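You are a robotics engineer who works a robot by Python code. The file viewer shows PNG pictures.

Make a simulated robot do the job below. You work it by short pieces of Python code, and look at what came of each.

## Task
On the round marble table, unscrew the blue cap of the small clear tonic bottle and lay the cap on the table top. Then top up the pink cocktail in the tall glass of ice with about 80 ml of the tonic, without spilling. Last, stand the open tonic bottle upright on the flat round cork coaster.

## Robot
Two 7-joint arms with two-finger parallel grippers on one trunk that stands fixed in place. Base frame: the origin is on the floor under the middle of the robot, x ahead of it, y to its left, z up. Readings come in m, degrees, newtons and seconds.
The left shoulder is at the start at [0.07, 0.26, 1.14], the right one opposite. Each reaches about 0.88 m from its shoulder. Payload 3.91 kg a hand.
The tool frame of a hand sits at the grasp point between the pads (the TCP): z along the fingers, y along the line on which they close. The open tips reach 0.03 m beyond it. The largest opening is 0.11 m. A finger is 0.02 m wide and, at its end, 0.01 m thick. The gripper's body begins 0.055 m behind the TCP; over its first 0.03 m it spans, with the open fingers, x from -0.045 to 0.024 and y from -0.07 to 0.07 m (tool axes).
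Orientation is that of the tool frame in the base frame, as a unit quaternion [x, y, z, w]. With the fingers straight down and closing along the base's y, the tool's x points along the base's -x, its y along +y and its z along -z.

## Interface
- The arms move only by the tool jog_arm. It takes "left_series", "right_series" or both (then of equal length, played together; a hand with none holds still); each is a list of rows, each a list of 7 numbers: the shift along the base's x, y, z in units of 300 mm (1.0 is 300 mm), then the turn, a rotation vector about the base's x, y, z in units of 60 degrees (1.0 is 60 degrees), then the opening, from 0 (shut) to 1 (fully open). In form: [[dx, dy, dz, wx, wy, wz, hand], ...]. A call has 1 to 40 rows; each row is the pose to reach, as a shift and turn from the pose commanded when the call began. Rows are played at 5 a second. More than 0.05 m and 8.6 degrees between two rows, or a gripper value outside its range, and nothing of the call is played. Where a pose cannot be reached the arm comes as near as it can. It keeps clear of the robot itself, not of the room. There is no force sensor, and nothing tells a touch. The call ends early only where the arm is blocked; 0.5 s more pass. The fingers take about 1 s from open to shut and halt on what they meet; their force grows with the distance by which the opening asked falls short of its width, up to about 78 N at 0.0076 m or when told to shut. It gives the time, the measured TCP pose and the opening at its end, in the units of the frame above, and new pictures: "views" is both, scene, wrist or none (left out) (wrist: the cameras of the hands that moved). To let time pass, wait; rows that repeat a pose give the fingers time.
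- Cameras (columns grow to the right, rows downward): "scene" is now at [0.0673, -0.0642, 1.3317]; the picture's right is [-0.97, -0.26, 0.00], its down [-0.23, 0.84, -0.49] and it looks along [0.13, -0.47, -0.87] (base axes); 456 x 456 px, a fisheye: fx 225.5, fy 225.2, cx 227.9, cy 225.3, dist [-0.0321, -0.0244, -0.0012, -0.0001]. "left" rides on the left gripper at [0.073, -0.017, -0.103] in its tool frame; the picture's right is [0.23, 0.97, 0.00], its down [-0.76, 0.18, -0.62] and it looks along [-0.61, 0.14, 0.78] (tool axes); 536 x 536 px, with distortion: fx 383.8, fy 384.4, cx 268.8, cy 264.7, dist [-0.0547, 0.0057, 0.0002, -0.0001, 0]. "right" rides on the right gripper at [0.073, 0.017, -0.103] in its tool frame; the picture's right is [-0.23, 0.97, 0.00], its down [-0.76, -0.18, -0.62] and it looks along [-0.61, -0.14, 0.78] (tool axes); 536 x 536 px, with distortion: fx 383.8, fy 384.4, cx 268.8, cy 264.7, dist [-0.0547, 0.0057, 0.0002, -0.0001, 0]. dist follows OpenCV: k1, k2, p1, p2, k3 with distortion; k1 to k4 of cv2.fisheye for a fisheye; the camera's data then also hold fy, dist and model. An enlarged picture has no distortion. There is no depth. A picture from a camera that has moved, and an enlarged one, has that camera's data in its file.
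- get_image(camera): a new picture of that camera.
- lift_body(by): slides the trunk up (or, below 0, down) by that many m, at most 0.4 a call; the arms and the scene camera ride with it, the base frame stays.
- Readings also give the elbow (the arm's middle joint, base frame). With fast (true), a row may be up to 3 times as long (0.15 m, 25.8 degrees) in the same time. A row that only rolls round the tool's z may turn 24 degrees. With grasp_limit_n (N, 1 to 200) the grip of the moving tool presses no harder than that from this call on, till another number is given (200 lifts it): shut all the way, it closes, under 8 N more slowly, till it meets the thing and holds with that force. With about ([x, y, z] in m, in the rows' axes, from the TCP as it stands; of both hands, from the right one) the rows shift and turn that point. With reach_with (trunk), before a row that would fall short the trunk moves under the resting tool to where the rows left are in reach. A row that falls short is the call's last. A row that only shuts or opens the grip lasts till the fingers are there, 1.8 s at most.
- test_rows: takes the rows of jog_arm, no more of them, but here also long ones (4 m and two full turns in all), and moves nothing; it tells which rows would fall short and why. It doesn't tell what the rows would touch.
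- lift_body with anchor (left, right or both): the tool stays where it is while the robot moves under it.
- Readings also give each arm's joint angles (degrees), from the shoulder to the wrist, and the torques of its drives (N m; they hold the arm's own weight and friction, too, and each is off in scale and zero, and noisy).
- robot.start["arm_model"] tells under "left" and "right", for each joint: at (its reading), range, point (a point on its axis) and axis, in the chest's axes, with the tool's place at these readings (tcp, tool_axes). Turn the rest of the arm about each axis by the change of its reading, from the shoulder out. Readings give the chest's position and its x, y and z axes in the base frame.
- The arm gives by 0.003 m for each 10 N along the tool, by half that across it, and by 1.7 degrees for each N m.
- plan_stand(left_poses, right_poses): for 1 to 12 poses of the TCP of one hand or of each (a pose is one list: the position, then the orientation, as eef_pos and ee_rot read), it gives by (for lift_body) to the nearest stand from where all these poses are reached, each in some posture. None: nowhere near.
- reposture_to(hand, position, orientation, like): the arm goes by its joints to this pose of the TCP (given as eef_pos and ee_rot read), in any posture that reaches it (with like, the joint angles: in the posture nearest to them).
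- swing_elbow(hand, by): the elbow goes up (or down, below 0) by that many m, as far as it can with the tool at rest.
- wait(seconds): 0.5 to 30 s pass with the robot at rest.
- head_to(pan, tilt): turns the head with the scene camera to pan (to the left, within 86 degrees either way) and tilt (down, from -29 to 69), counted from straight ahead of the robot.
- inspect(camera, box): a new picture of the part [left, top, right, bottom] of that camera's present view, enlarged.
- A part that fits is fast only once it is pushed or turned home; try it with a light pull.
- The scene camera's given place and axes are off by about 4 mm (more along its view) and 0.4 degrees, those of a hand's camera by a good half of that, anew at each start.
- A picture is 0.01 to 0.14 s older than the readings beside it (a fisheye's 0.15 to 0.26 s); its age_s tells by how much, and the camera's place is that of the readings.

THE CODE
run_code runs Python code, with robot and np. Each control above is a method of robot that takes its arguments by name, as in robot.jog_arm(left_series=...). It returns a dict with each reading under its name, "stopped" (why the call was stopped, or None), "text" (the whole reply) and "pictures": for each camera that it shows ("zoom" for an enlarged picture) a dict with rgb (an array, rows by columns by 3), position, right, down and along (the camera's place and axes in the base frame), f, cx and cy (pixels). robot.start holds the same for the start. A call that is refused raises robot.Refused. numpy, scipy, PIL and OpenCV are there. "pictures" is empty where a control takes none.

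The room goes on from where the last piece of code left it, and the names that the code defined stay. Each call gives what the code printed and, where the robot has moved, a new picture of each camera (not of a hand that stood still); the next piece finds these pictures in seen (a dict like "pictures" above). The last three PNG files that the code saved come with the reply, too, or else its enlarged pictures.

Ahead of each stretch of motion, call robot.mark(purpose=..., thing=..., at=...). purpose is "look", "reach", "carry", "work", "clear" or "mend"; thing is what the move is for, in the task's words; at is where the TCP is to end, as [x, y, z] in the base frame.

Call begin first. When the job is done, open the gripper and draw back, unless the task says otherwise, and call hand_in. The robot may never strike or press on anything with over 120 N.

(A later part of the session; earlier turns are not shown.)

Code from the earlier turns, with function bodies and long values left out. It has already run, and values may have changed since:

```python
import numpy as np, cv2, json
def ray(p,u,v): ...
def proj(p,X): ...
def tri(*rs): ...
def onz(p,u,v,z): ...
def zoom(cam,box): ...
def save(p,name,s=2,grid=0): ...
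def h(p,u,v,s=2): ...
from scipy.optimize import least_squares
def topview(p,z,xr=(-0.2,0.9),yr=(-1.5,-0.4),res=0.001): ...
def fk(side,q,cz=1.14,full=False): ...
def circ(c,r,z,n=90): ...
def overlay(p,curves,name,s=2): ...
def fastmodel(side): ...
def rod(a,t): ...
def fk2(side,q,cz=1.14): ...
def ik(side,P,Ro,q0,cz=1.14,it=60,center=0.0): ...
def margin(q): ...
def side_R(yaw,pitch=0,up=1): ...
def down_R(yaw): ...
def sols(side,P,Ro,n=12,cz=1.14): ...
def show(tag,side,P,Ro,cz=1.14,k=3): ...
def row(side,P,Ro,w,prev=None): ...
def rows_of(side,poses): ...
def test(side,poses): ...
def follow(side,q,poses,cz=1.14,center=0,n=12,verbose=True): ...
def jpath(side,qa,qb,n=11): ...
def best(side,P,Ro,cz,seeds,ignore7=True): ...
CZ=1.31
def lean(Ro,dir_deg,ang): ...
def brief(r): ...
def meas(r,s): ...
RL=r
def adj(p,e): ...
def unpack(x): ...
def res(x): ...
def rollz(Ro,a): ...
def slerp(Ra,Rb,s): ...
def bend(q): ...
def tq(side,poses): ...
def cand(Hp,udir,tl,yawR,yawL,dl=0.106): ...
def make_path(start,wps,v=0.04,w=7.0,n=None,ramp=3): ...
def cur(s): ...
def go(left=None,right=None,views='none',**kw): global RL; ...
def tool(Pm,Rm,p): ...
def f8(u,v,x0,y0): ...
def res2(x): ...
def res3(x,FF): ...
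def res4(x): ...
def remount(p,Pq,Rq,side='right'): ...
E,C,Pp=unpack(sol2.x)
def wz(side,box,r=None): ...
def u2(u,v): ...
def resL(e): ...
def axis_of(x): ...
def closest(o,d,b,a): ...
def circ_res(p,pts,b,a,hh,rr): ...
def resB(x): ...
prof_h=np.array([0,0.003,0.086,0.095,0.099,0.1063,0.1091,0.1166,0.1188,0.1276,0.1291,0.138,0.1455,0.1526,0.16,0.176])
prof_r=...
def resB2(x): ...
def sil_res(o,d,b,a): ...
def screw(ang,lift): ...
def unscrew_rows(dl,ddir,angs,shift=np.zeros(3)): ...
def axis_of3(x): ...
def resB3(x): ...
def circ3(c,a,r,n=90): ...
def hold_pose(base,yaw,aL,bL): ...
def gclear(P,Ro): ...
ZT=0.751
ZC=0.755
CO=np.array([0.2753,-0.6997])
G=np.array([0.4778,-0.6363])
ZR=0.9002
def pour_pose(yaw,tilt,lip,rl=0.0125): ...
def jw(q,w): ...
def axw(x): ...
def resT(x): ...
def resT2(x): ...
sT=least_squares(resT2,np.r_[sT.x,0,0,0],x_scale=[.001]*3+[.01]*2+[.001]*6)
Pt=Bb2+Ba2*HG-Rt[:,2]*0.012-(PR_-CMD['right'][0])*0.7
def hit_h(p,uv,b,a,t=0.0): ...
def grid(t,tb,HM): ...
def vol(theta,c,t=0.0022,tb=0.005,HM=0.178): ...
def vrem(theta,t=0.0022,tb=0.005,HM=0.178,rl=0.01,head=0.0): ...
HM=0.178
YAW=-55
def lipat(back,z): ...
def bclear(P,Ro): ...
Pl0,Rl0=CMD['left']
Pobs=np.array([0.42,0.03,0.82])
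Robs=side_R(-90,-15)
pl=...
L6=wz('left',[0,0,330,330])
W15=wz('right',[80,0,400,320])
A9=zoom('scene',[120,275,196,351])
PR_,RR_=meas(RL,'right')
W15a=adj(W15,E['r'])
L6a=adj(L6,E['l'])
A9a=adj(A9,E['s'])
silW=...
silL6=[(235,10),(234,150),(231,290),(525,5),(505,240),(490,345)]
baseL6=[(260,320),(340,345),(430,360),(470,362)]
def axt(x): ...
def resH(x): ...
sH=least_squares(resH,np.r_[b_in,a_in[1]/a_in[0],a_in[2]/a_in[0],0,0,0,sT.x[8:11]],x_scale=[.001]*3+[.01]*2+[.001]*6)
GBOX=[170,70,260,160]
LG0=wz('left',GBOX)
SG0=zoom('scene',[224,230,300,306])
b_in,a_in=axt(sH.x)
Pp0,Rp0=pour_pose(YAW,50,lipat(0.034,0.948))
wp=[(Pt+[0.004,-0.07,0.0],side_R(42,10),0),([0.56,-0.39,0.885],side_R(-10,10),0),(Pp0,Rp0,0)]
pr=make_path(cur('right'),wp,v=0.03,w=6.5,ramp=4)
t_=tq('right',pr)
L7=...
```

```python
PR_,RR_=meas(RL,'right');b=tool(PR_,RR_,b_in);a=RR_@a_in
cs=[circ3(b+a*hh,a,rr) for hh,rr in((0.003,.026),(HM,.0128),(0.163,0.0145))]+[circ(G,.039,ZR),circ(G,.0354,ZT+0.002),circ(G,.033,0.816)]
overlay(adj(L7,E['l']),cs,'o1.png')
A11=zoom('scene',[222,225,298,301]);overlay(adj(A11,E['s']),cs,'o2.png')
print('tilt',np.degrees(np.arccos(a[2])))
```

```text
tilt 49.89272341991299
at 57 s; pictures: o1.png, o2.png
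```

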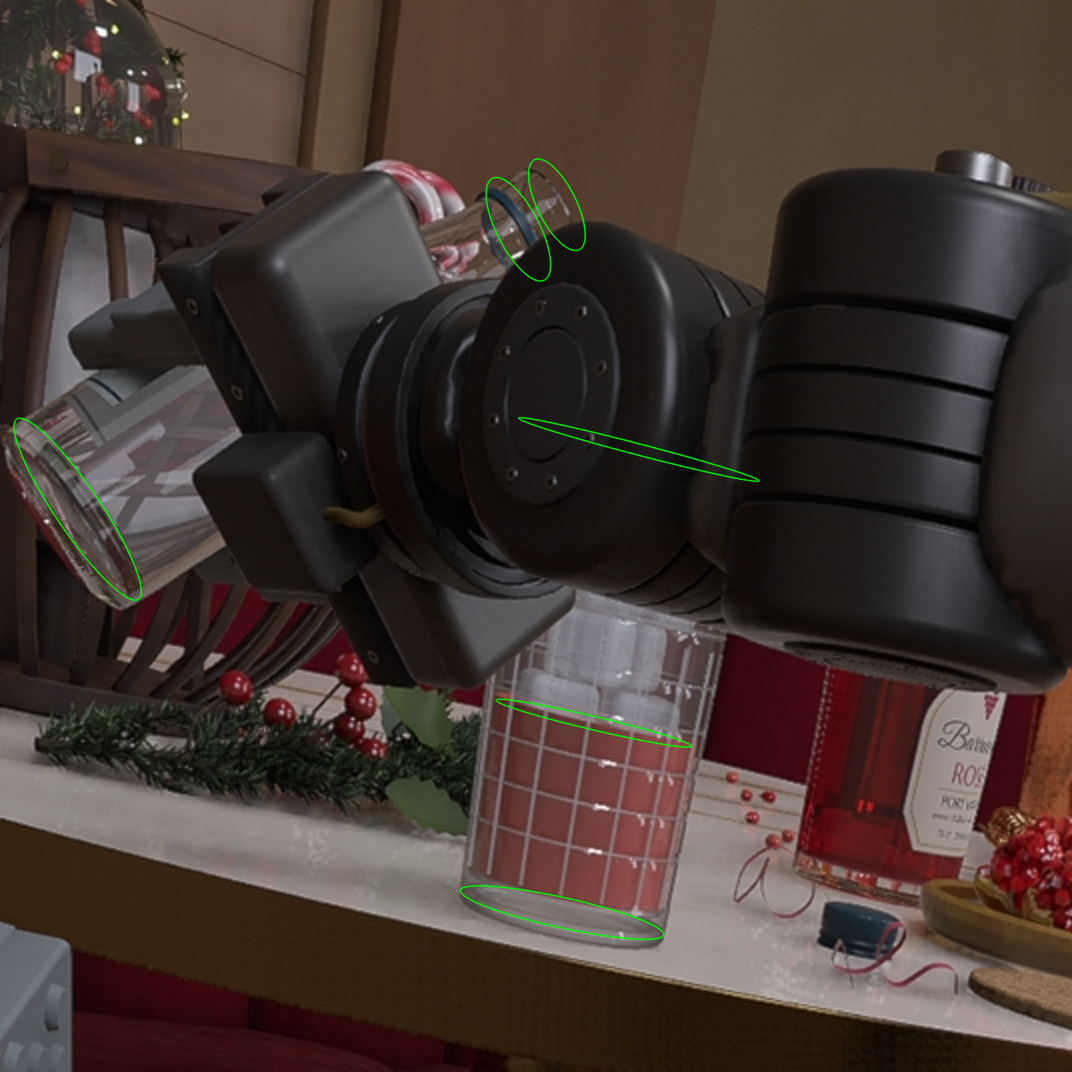

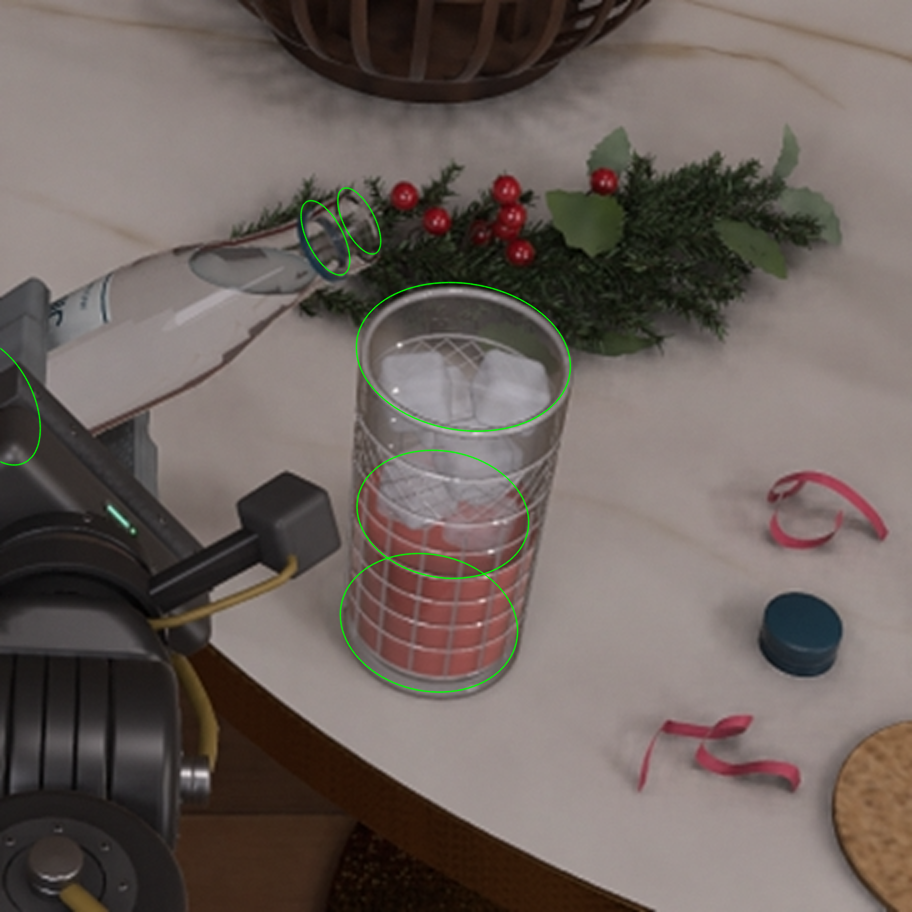

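```python
def level(p,dbg=False):
    pa=adj(p,E['l']);im=p['rgb'].astype(float);v=np.array(pa['position'][:2])-G;a0=np.arctan2(v[1],v[0])
    zs=np.arange(0.775,0.895,0.0004);angs=a0+np.radians(np.linspace(-45,45,31))
    X=np.array([[G[0]+0.033*np.cos(t),G[1]+0.033*np.sin(t),z] for z in zs for t in angs])
    uv=proj(pa,X).astype(np.float32).reshape(len(zs),len(angs),2)
    s=cv2.remap(im.astype(np.float32),uv[...,0],uv[...,1],cv2.INTER_LINEAR)
    red=np.median((s[...,0]-s[...,1])/(s.sum(-1)+1),axis=1);br=np.median(s.sum(-1),axis=1)
    ref=np.median(red[:50]);red_s=np.convolve(red,np.ones(3)/3,'same')
    ok=red_s>0.5*ref;i=40
    while i<len(zs)-8 and ok[i:i+7].any(): i+=1
    return zs[i],ref,br[min(i+8,len(zs)-1)]
print(level(LG0),level(L7))
Z0=level(LG0)[0]
def lip_for(th): return lipat(np.interp(th,[50,60,67,75,90],[0.034,0.021,0.0145,0.014,0.014]),np.interp(th,[50,60,68,76,83],[0.948,0.936,0.928,0.923,0.920]))
def pp_(th): return (*pour_pose(YAW,th,lip_for(th)),0)
ths=[52,56,60.5,64.5,67.5,69.7,71.5,73,74.4,75.7,76.9,78,79,79.9,80.7,81.3,81.8,82]
pr=[pp_(t) for t in ths];t_=tq('right',pr);print(t_,min(bclear(P,Ro) for P,Ro,_ in pr),min(gclear(P,Ro) for P,Ro,_ in pr))
def tilt_now(r=None):
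    return np.degrees(np.arccos((meas(r or RL,'right')[1]@a_in)[2]))
if 'every row' in t_:
    robot.mark(purpose='work',thing='tonic: pour about 80 ml into the tall glass',at=pr[-1][0].tolist())
    r=go(right=pr);print('tilt',tilt_now())
    SA=zoom('scene',[222,225,298,301]);save(SA,'a7.png')
    for i in range(3):
        rr=robot.inspect(camera='left',box=GBOX);p=remount(rr['pictures']['zoom'],*meas(RL,'left'),'left');print(rr.get('t'),level(p),(level(p)[0]-Z0)*1000)
    save(p,'g0.png');LG1=p
```

```text
(np.float64(0.8177999999999953), np.float32(0.22311679), np.float32(442.25098)) (np.float64(0.8181999999999953), np.float32(0.21441492), np.float32(396.7832))
every row is in reach 0.015438627538306974 0.05900243441609695
right err mm [1.  0.8 1.8] deg [-0.04  0.18 -0.19]
t 61.2 stopped None chest [0.0019, -0.0005, 1.3104]
left [0.4206, 0.0294, 0.8213] [0.432, -0.428, 0.56, 0.563] w 0.1091 q [30.7, 18.1, -92.3, 50.1, 27.8, 68.9, -124.9] el [0.2555, 0.3465, 0.9907] tq [15.16, 0.19, 4.88, 2.73, 0.76, 0.25, 0.34]
right [0.5929, -0.5392, 0.9157] [0.321, -0.641, 0.66, -0.227] w 0.0506 q [14.1, -2.9, 26.9, 79.7, 18.7, 0.4, -106.3] el [0.1886, -0.2555, 0.9471] tq [12.75, 4.66, -2.4, 6.86, -0.43, 2.05, -0.13]
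right joints allow a turn about the tool's z of [70.0, -120.0]
tilt 81.83295020205429
None (np.float64(0.8345999999999935), np.float32(0.22387709), np.float32(358.4248)) 16.79999999999815
None (np.float64(0.8345999999999935), np.float32(0.22175872), np.float32(363.73438)) 16.79999999999815
None (np.float64(0.8365999999999932), np.float32(0.22100624), np.float32(378.54492)) 18.79999999999793
at 64 s; pictures: scene, right, a7.png, g0.png
```

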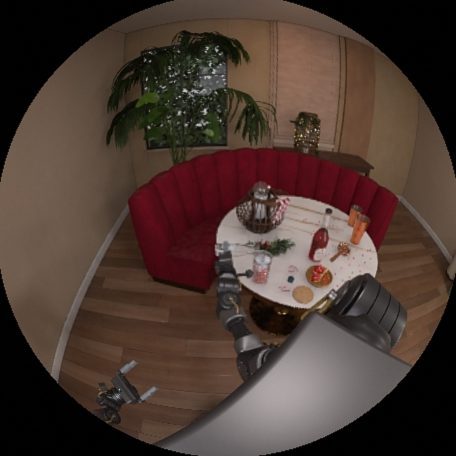

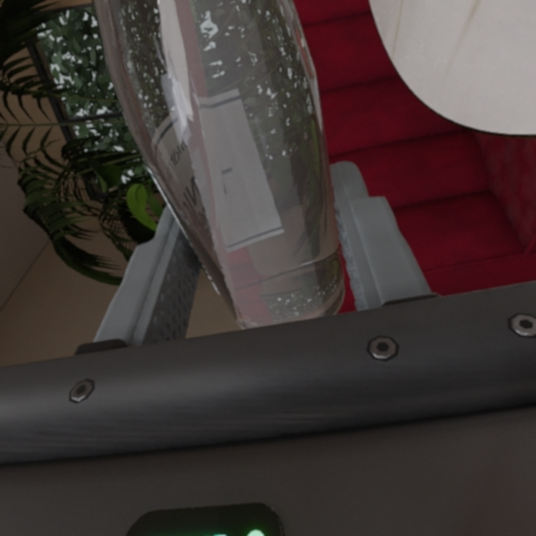

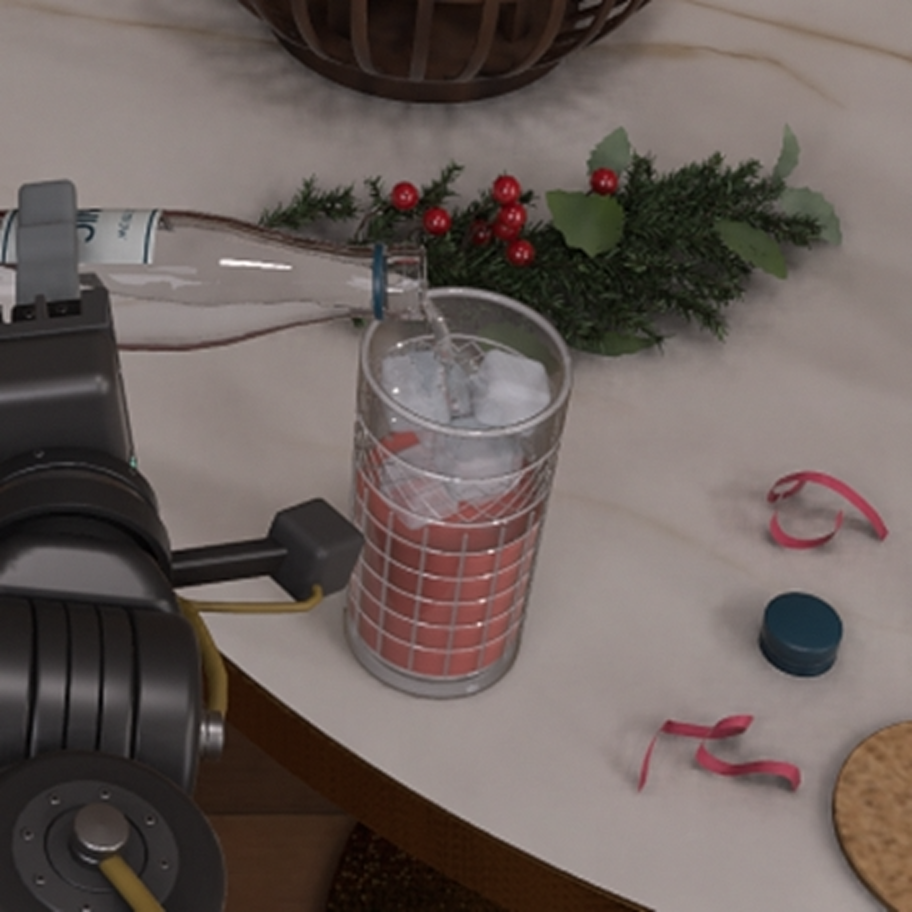

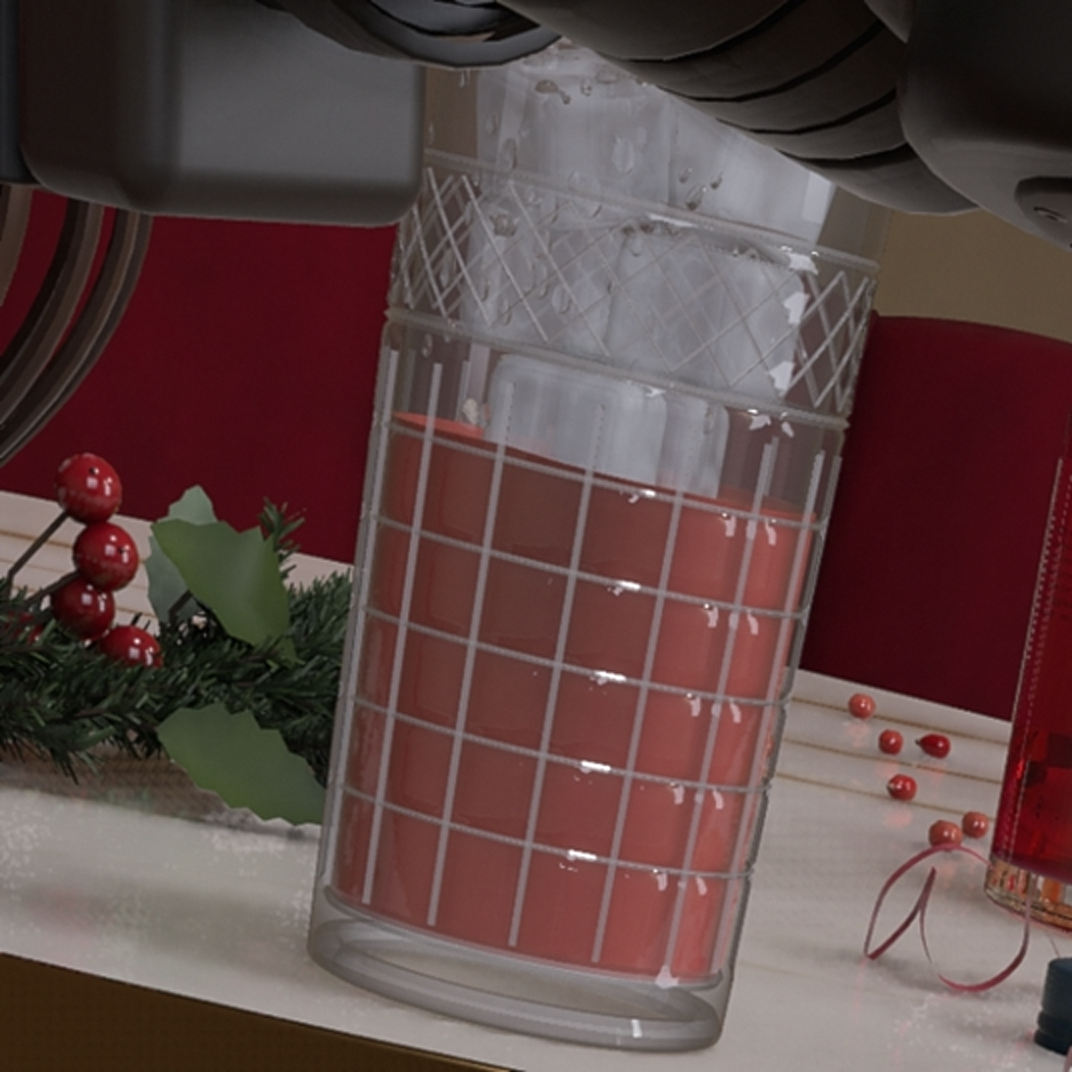

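```python
p=wz('left',GBOX);print(level(p),(level(p)[0]-Z0)*1000);LG2=p
L8=wz('left',[110,0,250,140]);save(L8,'l2.png')
SB=zoom('scene',[200,215,276,291]);save(SB,'a7.png')
W17=wz('right',[80,0,400,320]);save(W17,'w7.png')
p=wz('left',GBOX);print(level(p),(level(p)[0]-Z0)*1000)
```

```text
(np.float64(0.8397999999999929), np.float32(0.22281909), np.float32(354.57227)) 21.999999999997577
(np.float64(0.8405999999999928), np.float32(0.21948339), np.float32(391.57812)) 22.79999999999749
at 73 s; pictures: l2.png, a7.png, w7.png
```

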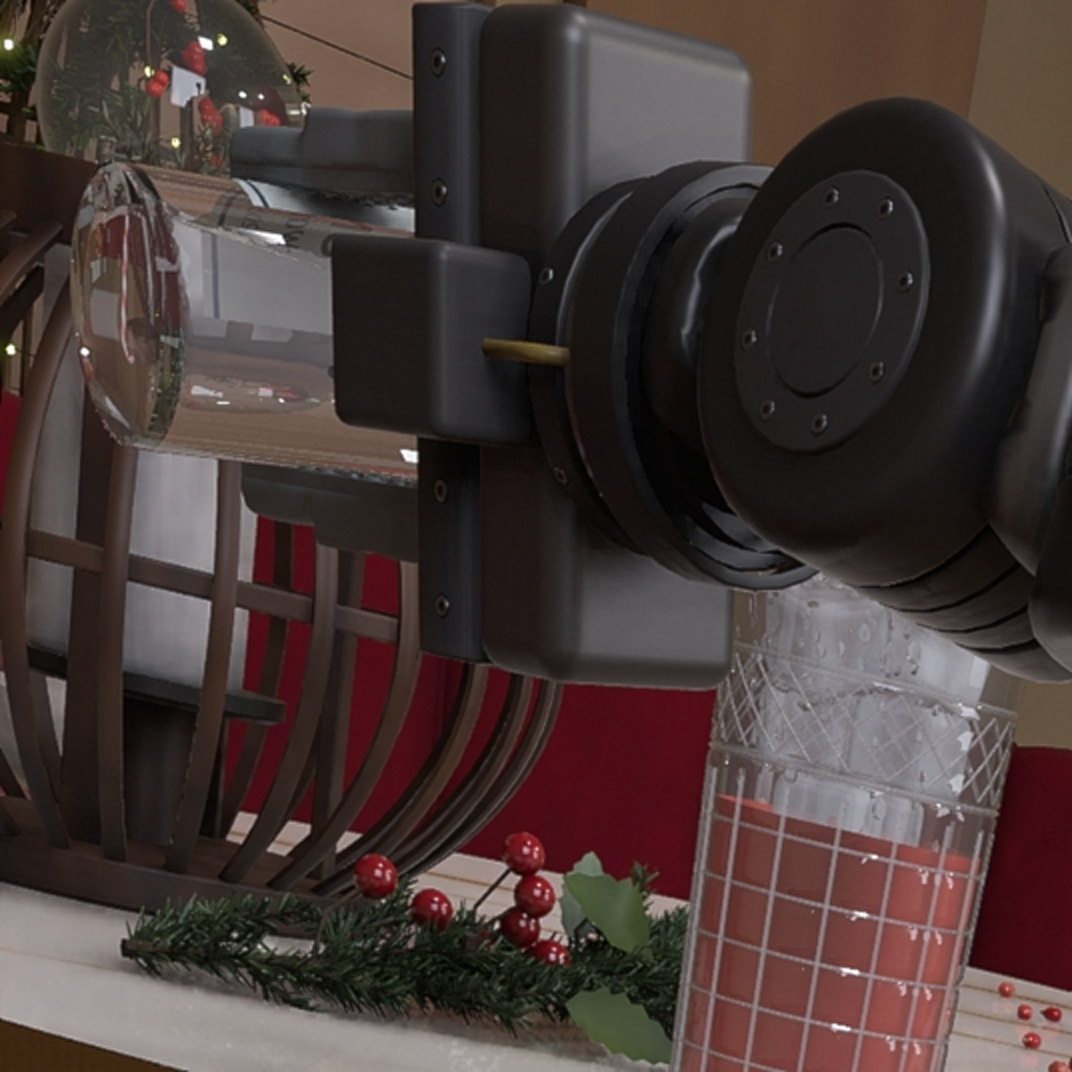

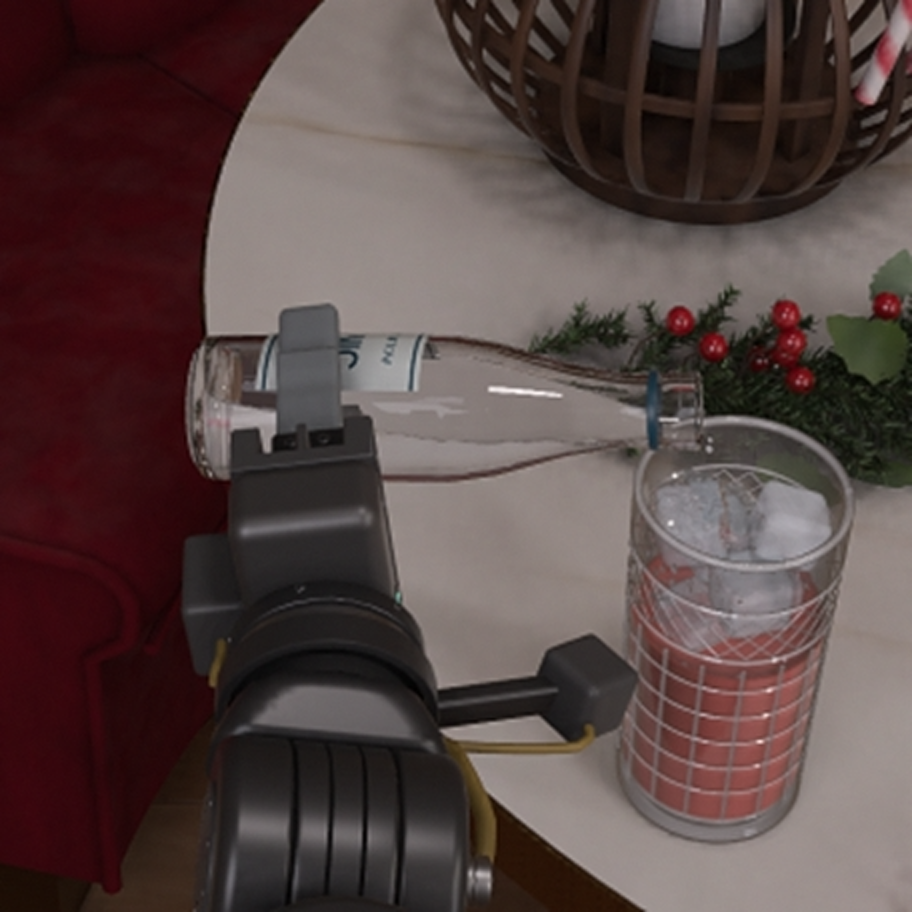

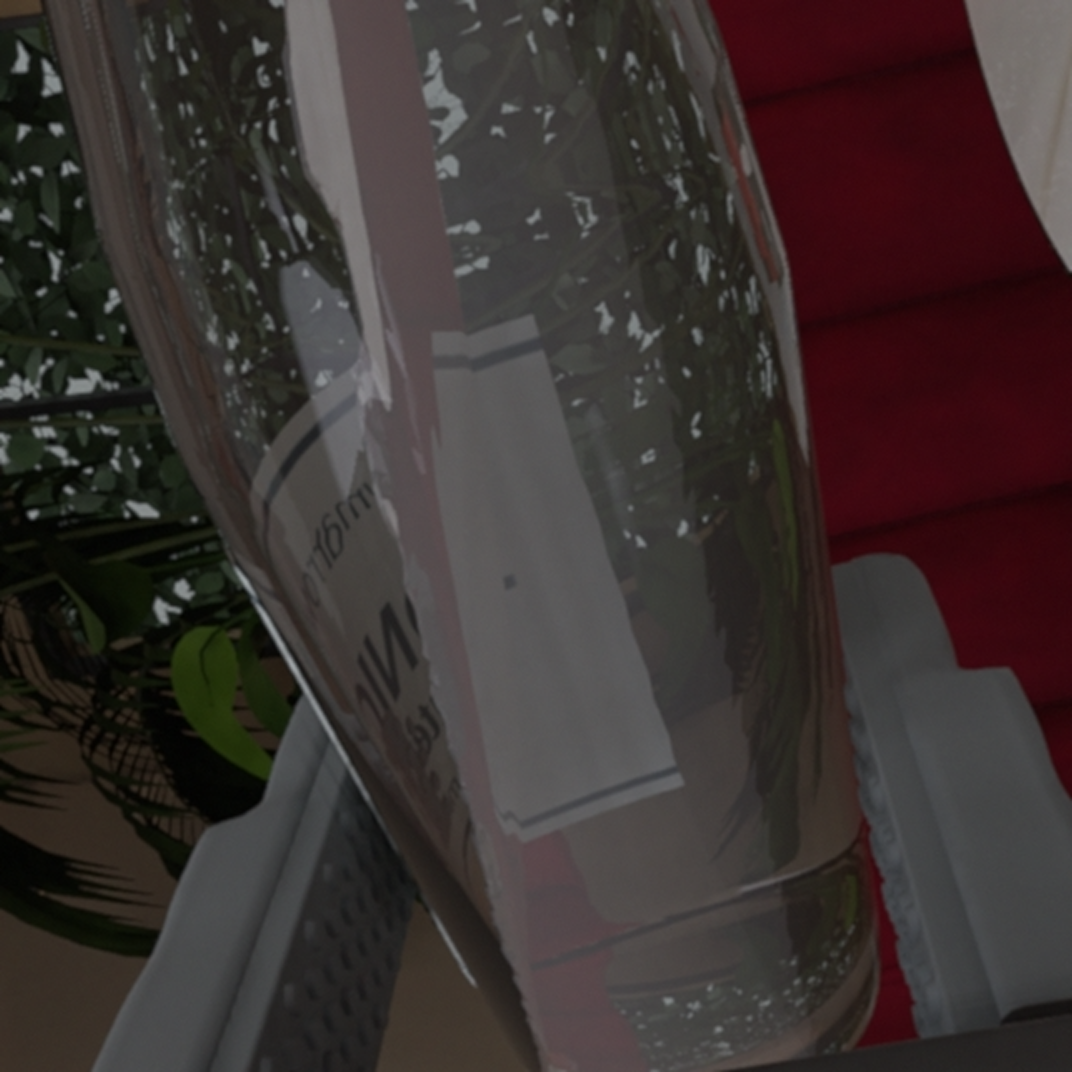

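```python
PR_,RR_=meas(RL,'right');b=tool(PR_,RR_,b_in);a=RR_@a_in;W17a=adj(W17,E['r']);th=tilt_now()
def hit(p,uv,b,a,t=0.0):
    o,d=h(p,*uv);s=np.linspace(0.03,0.95,9201);X=o+np.outer(s,d)-b;hh=X@a;rad=np.linalg.norm(X-np.outer(hh,a),axis=1)
    g=rad-(np.interp(hh,prof_h,prof_r)-t);i=np.argmax(g<0) if (g<0).any() else np.argmin(g);return X[i]+b,hh[i]
V0=vol(0,0.134);print('V0',V0,'tilt',th,'cam z',W17a['position'][2],'lip inner z',b[2]+HM*a[2]-0.01*np.sin(np.radians(th)),'eq',V0-vrem(th))
for nm,pts in(('upper',[(285,20),(310,170),(355,320),(385,480),(405,570),(435,690),(470,810),(520,990)]),('lower',[(330,5),(350,150),(372,280),(395,420),(428,580),(460,700),(490,830),(540,1000)])):
    o=[hit(W17a,uv,b,a,0.001) for uv in pts];print(nm,[(round(X[2],4),round(hh,3)) for X,hh in o])
    z=np.median([X[2] for X,_ in o]);print(z,'poured',V0-vol(th,z-b[2]))
L8a=adj(L8,E['l']);print([hit(L8a,uv,b,a)[0][2].round(4) for uv in[(170,213),(230,232),(320,255)]])
print([ (z,round(V0-vol(th,z-b[2]))) for z in np.arange(0.921,0.929,0.001).round(3)])
```

```text
V0 200.76697221661627 tilt 81.83295020205429 cam z 0.9092650323991386 lip inner z 0.9250883768798789 eq 64.51388213616116
upper [(np.float64(0.9269), np.float64(0.117)), (np.float64(0.9273), np.float64(0.11)), (np.float64(0.9265), np.float64(0.102)), (np.float64(0.927), np.float64(0.092)), (np.float64(0.9272), np.float64(0.085)), (np.float64(0.9276), np.float64(0.073)), (np.float64(0.9276), np.float64(0.059)), (np.float64(0.9282), np.float64(0.028))]
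0.9272717831150648 poured 51.32908895051892
lower [(np.float64(0.9243), np.float64(0.117)), (np.float64(0.9247), np.float64(0.11)), (np.float64(0.9249), np.float64(0.104)), (np.float64(0.9253), np.float64(0.096)), (np.float64(0.9257), np.float64(0.084)), (np.float64(0.9257), np.float64(0.072)), (np.float64(0.9262), np.float64(0.056)), (np.float64(0.926), np.float64(0.028))]
0.9255349565027211 poured 61.81833482093725
[np.float64(0.9257), np.float64(0.9257), np.float64(0.9267)]
[(np.float64(0.921), 89), (np.float64(0.922), 83), (np.float64(0.923), 77), (np.float64(0.924), 71), (np.float64(0.925), 65), (np.float64(0.926), 59), (np.float64(0.927), 53), (np.float64(0.928), 47), (np.float64(0.929), 41)]
at 73 s; pictures: none, as the robot has not moved
```

```python
ths=[83,84,84.7]+[84.7]*10+[83.6,81,77,72,66.5,61,56.5,53,51,50]
pr=[pp_(t) for t in ths];t_=tq('right',pr);print(t_,min(bclear(P,Ro) for P,Ro,_ in pr))
if 'every row' in t_:
    r=go(right=pr);print('tilt',tilt_now())
    p=wz('left',GBOX);print(level(p),(level(p)[0]-Z0)*1000);LG3=p;save(p,'g0.png')
    SC=zoom('scene',[205,222,295,312]);save(SC,'a7.png')
    W18=wz('right',[80,0,400,320]);im=W18['rgb'].astype(float);save((255*np.clip(im/170,0,1)).astype(np.uint8),'w7.png')
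```

```text
every row is in reach 0.015487354516632227
right err mm [ 0.3 -0.   1.6] deg [-0.12 -0.19 -0.06]
t 81.6 stopped None chest [0.0012, -0.0003, 1.3093]
left [0.4206, 0.0294, 0.8213] [0.432, -0.428, 0.56, 0.563] w 0.1091 q [30.7, 18.2, -92.3, 50.3, 27.9, 68.8, -124.9] el [0.2576, 0.3492, 0.9925] tq [15.07, 0.08, 4.6, 2.75, 0.79, 0.29, 0.3]
right [0.589, -0.5423, 0.8727] [0.492, -0.562, 0.664, -0.025] w 0.0506 q [13.8, 0.6, 20.0, 72.8, 27.3, -1.3, -130.9] el [0.1901, -0.276, 0.9487] tq [12.83, 5.59, -1.66, 6.18, -0.13, 1.82, 0.08]
right joints allow a turn about the tool's z of [110.0, -260.0]
tilt 50.083615382805064
(np.float64(0.847799999999992), np.float32(0.21964805), np.float32(381.6797)) 29.999999999996696
at 83 s; pictures: scene, right, g0.png, a7.png, w7.png
```

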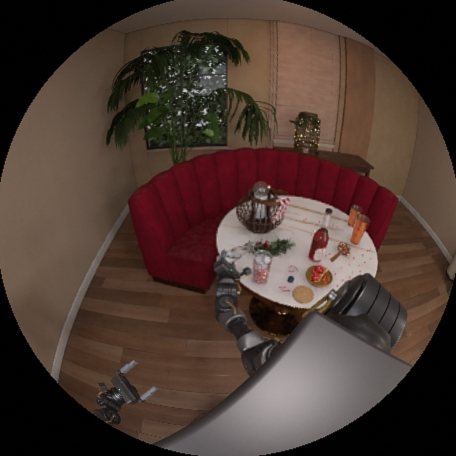

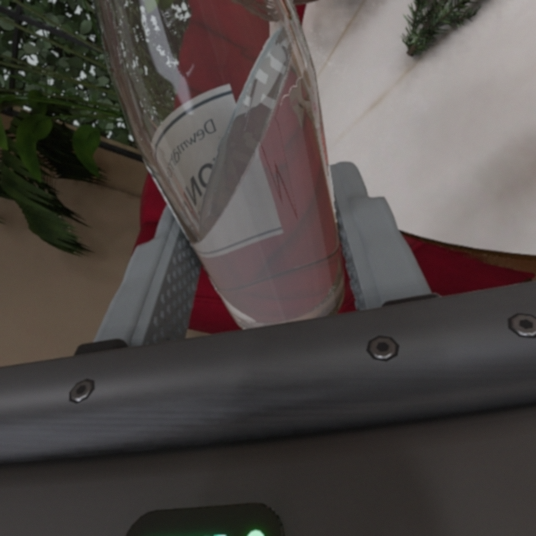

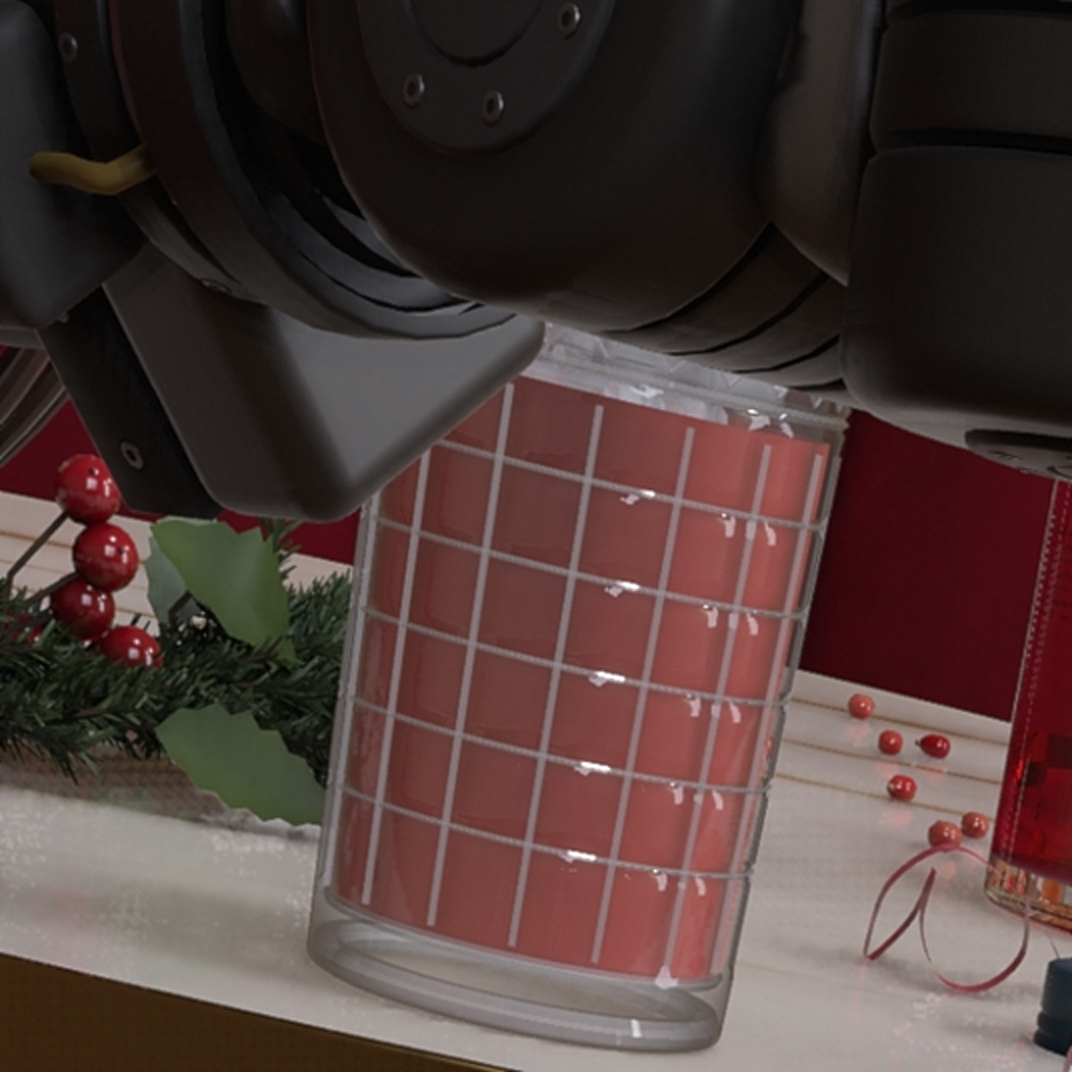

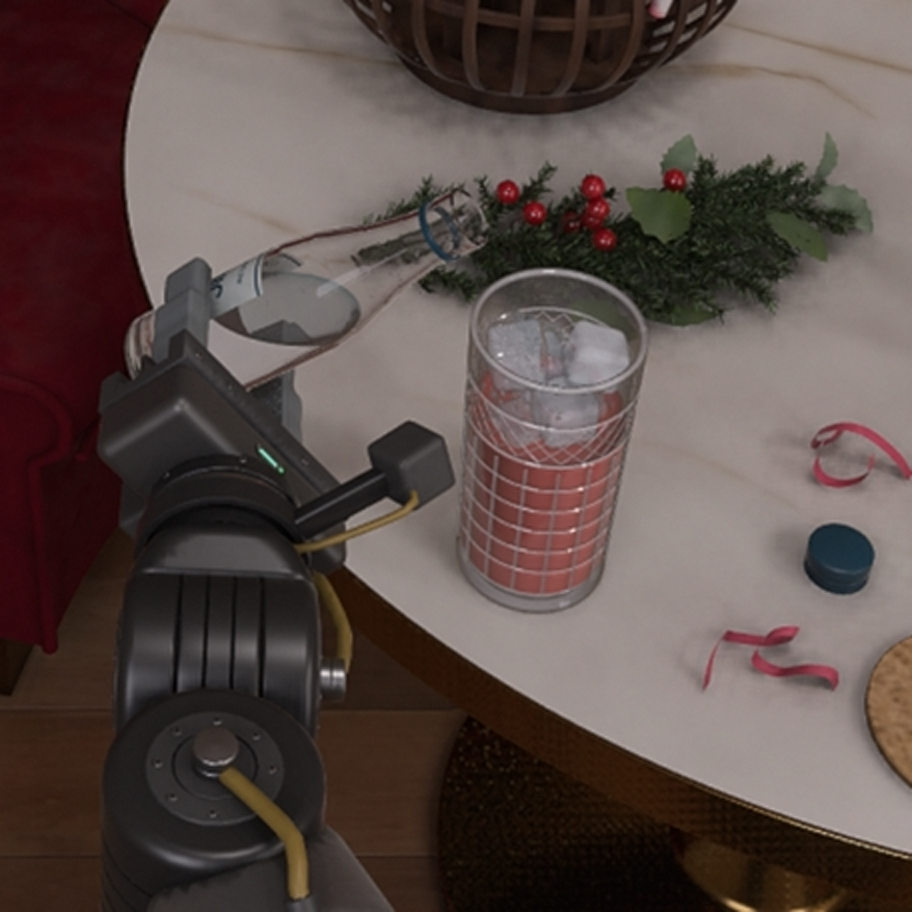

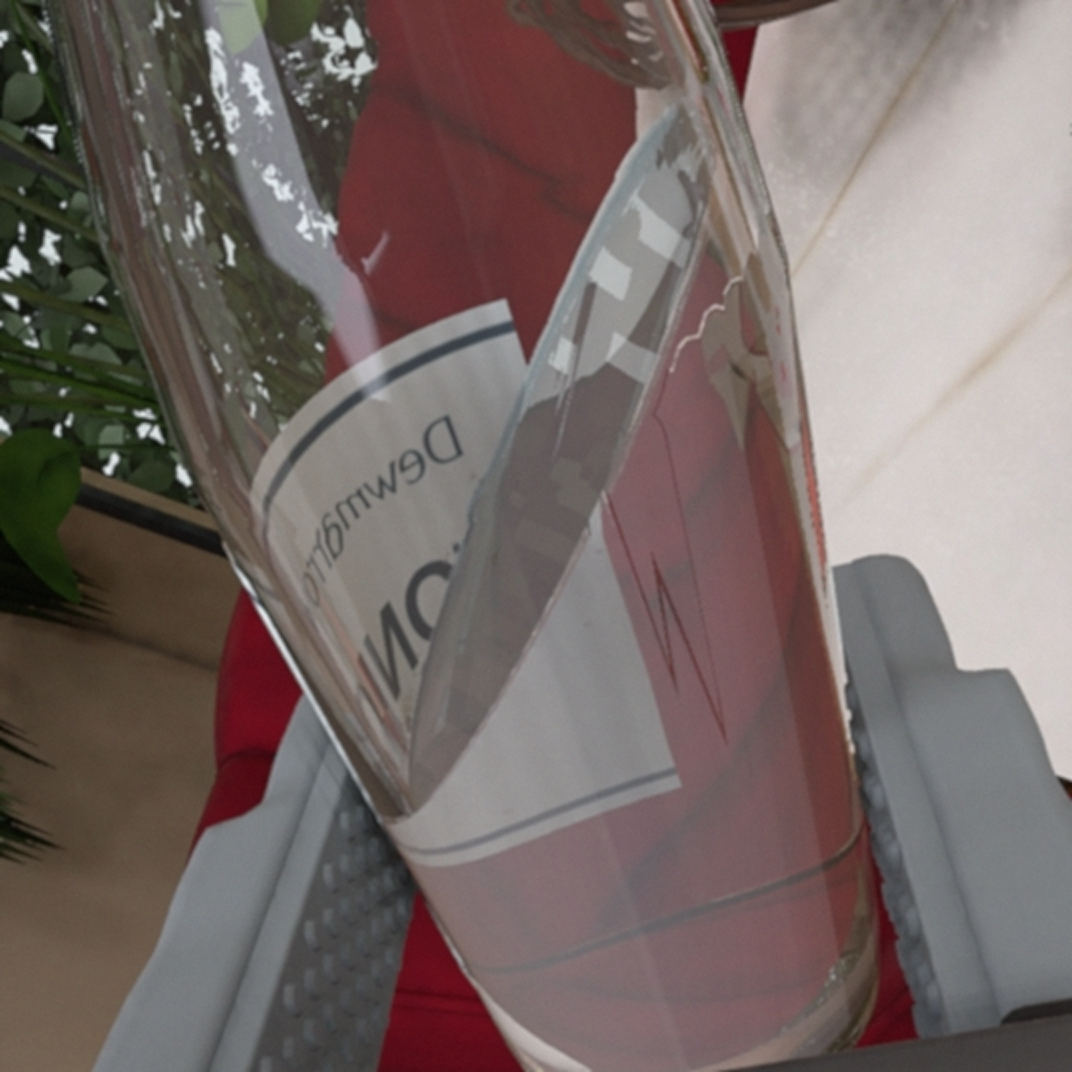

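```python
PR_,RR_=meas(RL,'right');b=tool(PR_,RR_,b_in);a=RR_@a_in;W18a=adj(W18,E['r']);th=tilt_now()
pts=[(440,785),(490,712),(540,625),(590,525),(635,425),(670,325),(700,235)]
o=[hit(W18a,uv,b,a,0.0018) for uv in pts];print([(round(X[2],4),round(hh,3)) for X,hh in o])
z=np.median([X[2] for X,_ in o]);print('poured',V0-vol(th,z-b[2]))
def stand_pose(base,yaw):
    Ro=side_R(yaw,10);a0=Ro@a_in;ax=np.cross(a0,[0,0,1.]);Ro=rod(ax/np.linalg.norm(ax),np.arcsin(np.linalg.norm(ax)))@Ro
    return np.array(base)-Ro@b_in,Ro
qR=np.array(RL['right_joint angles'])
for yc in(-45,-55):
    wp=[(*pour_pose(-50,22,np.r_[0.52,-0.55,0.995]),0),(*stand_pose([0.455,-0.515,0.83],-42),0),(*stand_pose([0.345,-0.60,0.825],(yc-42)/2),0),(*stand_pose([CO[0]+0.004,CO[1]+0.006,0.795],yc),0),(*stand_pose([*CO,ZC+0.016],yc),0)]
    follow('right',qR,wp,CZ,center=1)
    pr=make_path(cur('right'),wp,v=0.028,w=6,ramp=4);print(len(pr),tq('right',pr))
    def bc2(P,Ro):
        bb=tool(P,Ro,b_in);aa=Ro@a_in;pts=bb+np.outer(np.linspace(0,HM,30),aa);m=pts[:,2]<ZR+0.02
        return (np.hypot(*(pts[m,:2]-G).T)-0.039-np.interp(np.linspace(0,HM,30),prof_h,prof_r)[m]).min()
    print([round(min(bc2(P,Ro),gclear(P,Ro)),3) for P,Ro,_ in pr])
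```

```text
[(np.float64(0.8928), np.float64(0.061)), (np.float64(0.8926), np.float64(0.07)), (np.float64(0.8924), np.float64(0.077)), (np.float64(0.8922), np.float64(0.084)), (np.float64(0.892), np.float64(0.089)), (np.float64(0.892), np.float64(0.094)), (np.float64(0.8917), np.float64(0.097))]
poured 78.66525086578937
[ 0.559 -0.5    0.875] [   6.    8.   -2.   82.   45.  -15. -150.] err 0.000 [ 0.14 -0.31  0.94]
[ 0.445 -0.506  0.874] [ -12.   23.  -17.   99.   57.  -22. -162.] err 0.000 [ 0.03 -0.4   0.96]
[ 0.335 -0.591  0.869] [ -29.   36.  -13.  102.   59.  -20. -144.] err 0.000 [-0.06 -0.48  1.02]
[ 0.27  -0.684  0.839] [ -36.   42.   -9.   86.   54.  -13. -122.] err 0.000 [-0.07 -0.51  1.06]
[ 0.266 -0.69   0.815] [ -33.   40.  -12.   79.   54.  -10. -119.] err 0.000 [-0.06 -0.5   1.05]
24 every row is in reach
[np.float64(0.032), np.float64(0.039), np.float64(0.049), np.float64(0.06), np.float64(0.069), np.float64(0.072), np.float64(0.074), np.float64(0.069), np.float64(0.062), np.float64(0.053), np.float64(0.052), np.float64(0.057), np.float64(0.057), np.float64(0.056), np.float64(0.058), np.float64(0.065), np.float64(0.075), np.float64(0.085), np.float64(0.099), np.float64(0.116), np.float64(0.131), np.float64(0.137), np.float64(0.139), np.float64(0.139)]
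[ 0.559 -0.5    0.875] [   6.    8.   -2.   82.   45.  -15. -150.] err 0.000 [ 0.14 -0.31  0.94]
[ 0.445 -0.506  0.874] [ -12.   23.  -17.   99.   57.  -22. -162.] err 0.000 [ 0.03 -0.4   0.96]
[ 0.336 -0.59   0.869] [ -27.   32.  -12.  102.   62.  -22. -149.] err 0.000 [-0.05 -0.46  1.01]
[ 0.271 -0.683  0.839] [ -32.   36.   -7.   88.   58.  -20. -130.] err 0.000 [-0.07 -0.48  1.03]
[ 0.267 -0.689  0.815] [ -29.   35.   -9.   81.   57.  -17. -126.] err 0.000 [-0.06 -0.48  1.02]
24 every row is in reach
[np.float64(0.032), np.float64(0.039), np.float64(0.049), np.float64(0.06), np.float64(0.069), np.float64(0.072), np.float64(0.074), np.float64(0.069), np.float64(0.062), np.float64(0.054), np.float64(0.052), np.float64(0.057), np.float64(0.057), np.float64(0.056), np.float64(0.058), np.float64(0.065), np.float64(0.073), np.float64(0.084), np.float64(0.098), np.float64(0.116), np.float64(0.131), np.float64(0.138), np.float64(0.14), np.float64(0.14)]
at 83 s; pictures: scene
```

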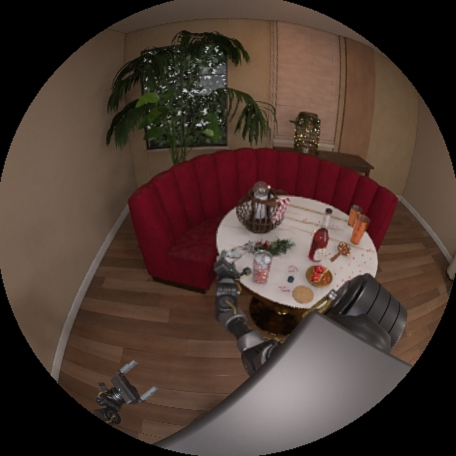

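```python
yc=-55
wp=[(*pour_pose(-50,22,np.r_[0.52,-0.55,0.995]),0),(*stand_pose([0.455,-0.51,0.83],-42),0),(*stand_pose([0.342,-0.597,0.825],-48),0),(*stand_pose([CO[0]+0.004,CO[1]+0.006,0.795],yc),0),(*stand_pose([*CO,ZC+0.013],yc),0)]
pr=make_path(cur('right'),wp,v=0.028,w=6,ramp=4);t_=tq('right',pr);print(t_)
if 'every row' in t_:
    robot.mark(purpose='carry',thing='open tonic bottle, onto the cork coaster',at=stand_pose([*CO,ZC],yc)[0].tolist())
    r=go(right=pr)
    PR_,RR_=meas(RL,'right');b=tool(PR_,RR_,b_in);a=RR_@a_in;print(b,a)
    L9=wz('left',[260,100,350,190])
    overlay(adj(L9,E['l']),[circ3(b,a,0.024),circ(CO,0.05,ZC)],'o1.png');save(L9,'l2.png')
    W19=wz('right',[80,0,480,400]);overlay(adj(W19,E['r']),[circ(CO,0.05,ZC)],'w7.png')
```

```text
every row is in reach
right err mm [-0.7  0.6  0.8] deg [ 0.11  0.08 -0.13]
t 88.6 stopped None chest [0.0008, -0.0005, 1.3092]
left [0.4204, 0.0294, 0.8214] [0.432, -0.429, 0.56, 0.562] w 0.1091 q [30.7, 18.2, -92.4, 50.3, 27.9, 68.7, -124.9] el [0.2576, 0.3492, 0.9925] tq [14.6, -0.15, 4.46, 2.49, 0.82, 0.32, 0.31]
right [0.2667, -0.6882, 0.8125] [0.683, -0.359, 0.565, 0.292] w 0.0506 q [-27.7, 19.4, 17.2, 84.7, 35.7, -6.1, -142.5] el [-0.0693, -0.3985, 0.9822] tq [-0.81, 9.89, 4.37, 4.72, 1.57, 1.43, 0.05]
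right joints allow a turn about the tool's z of [360.0, -50.0]
[ 0.2745 -0.699   0.7687] [ 0.0014 -0.0019  1.    ]
at 89 s; pictures: scene, right, o1.png, l2.png, w7.png
```

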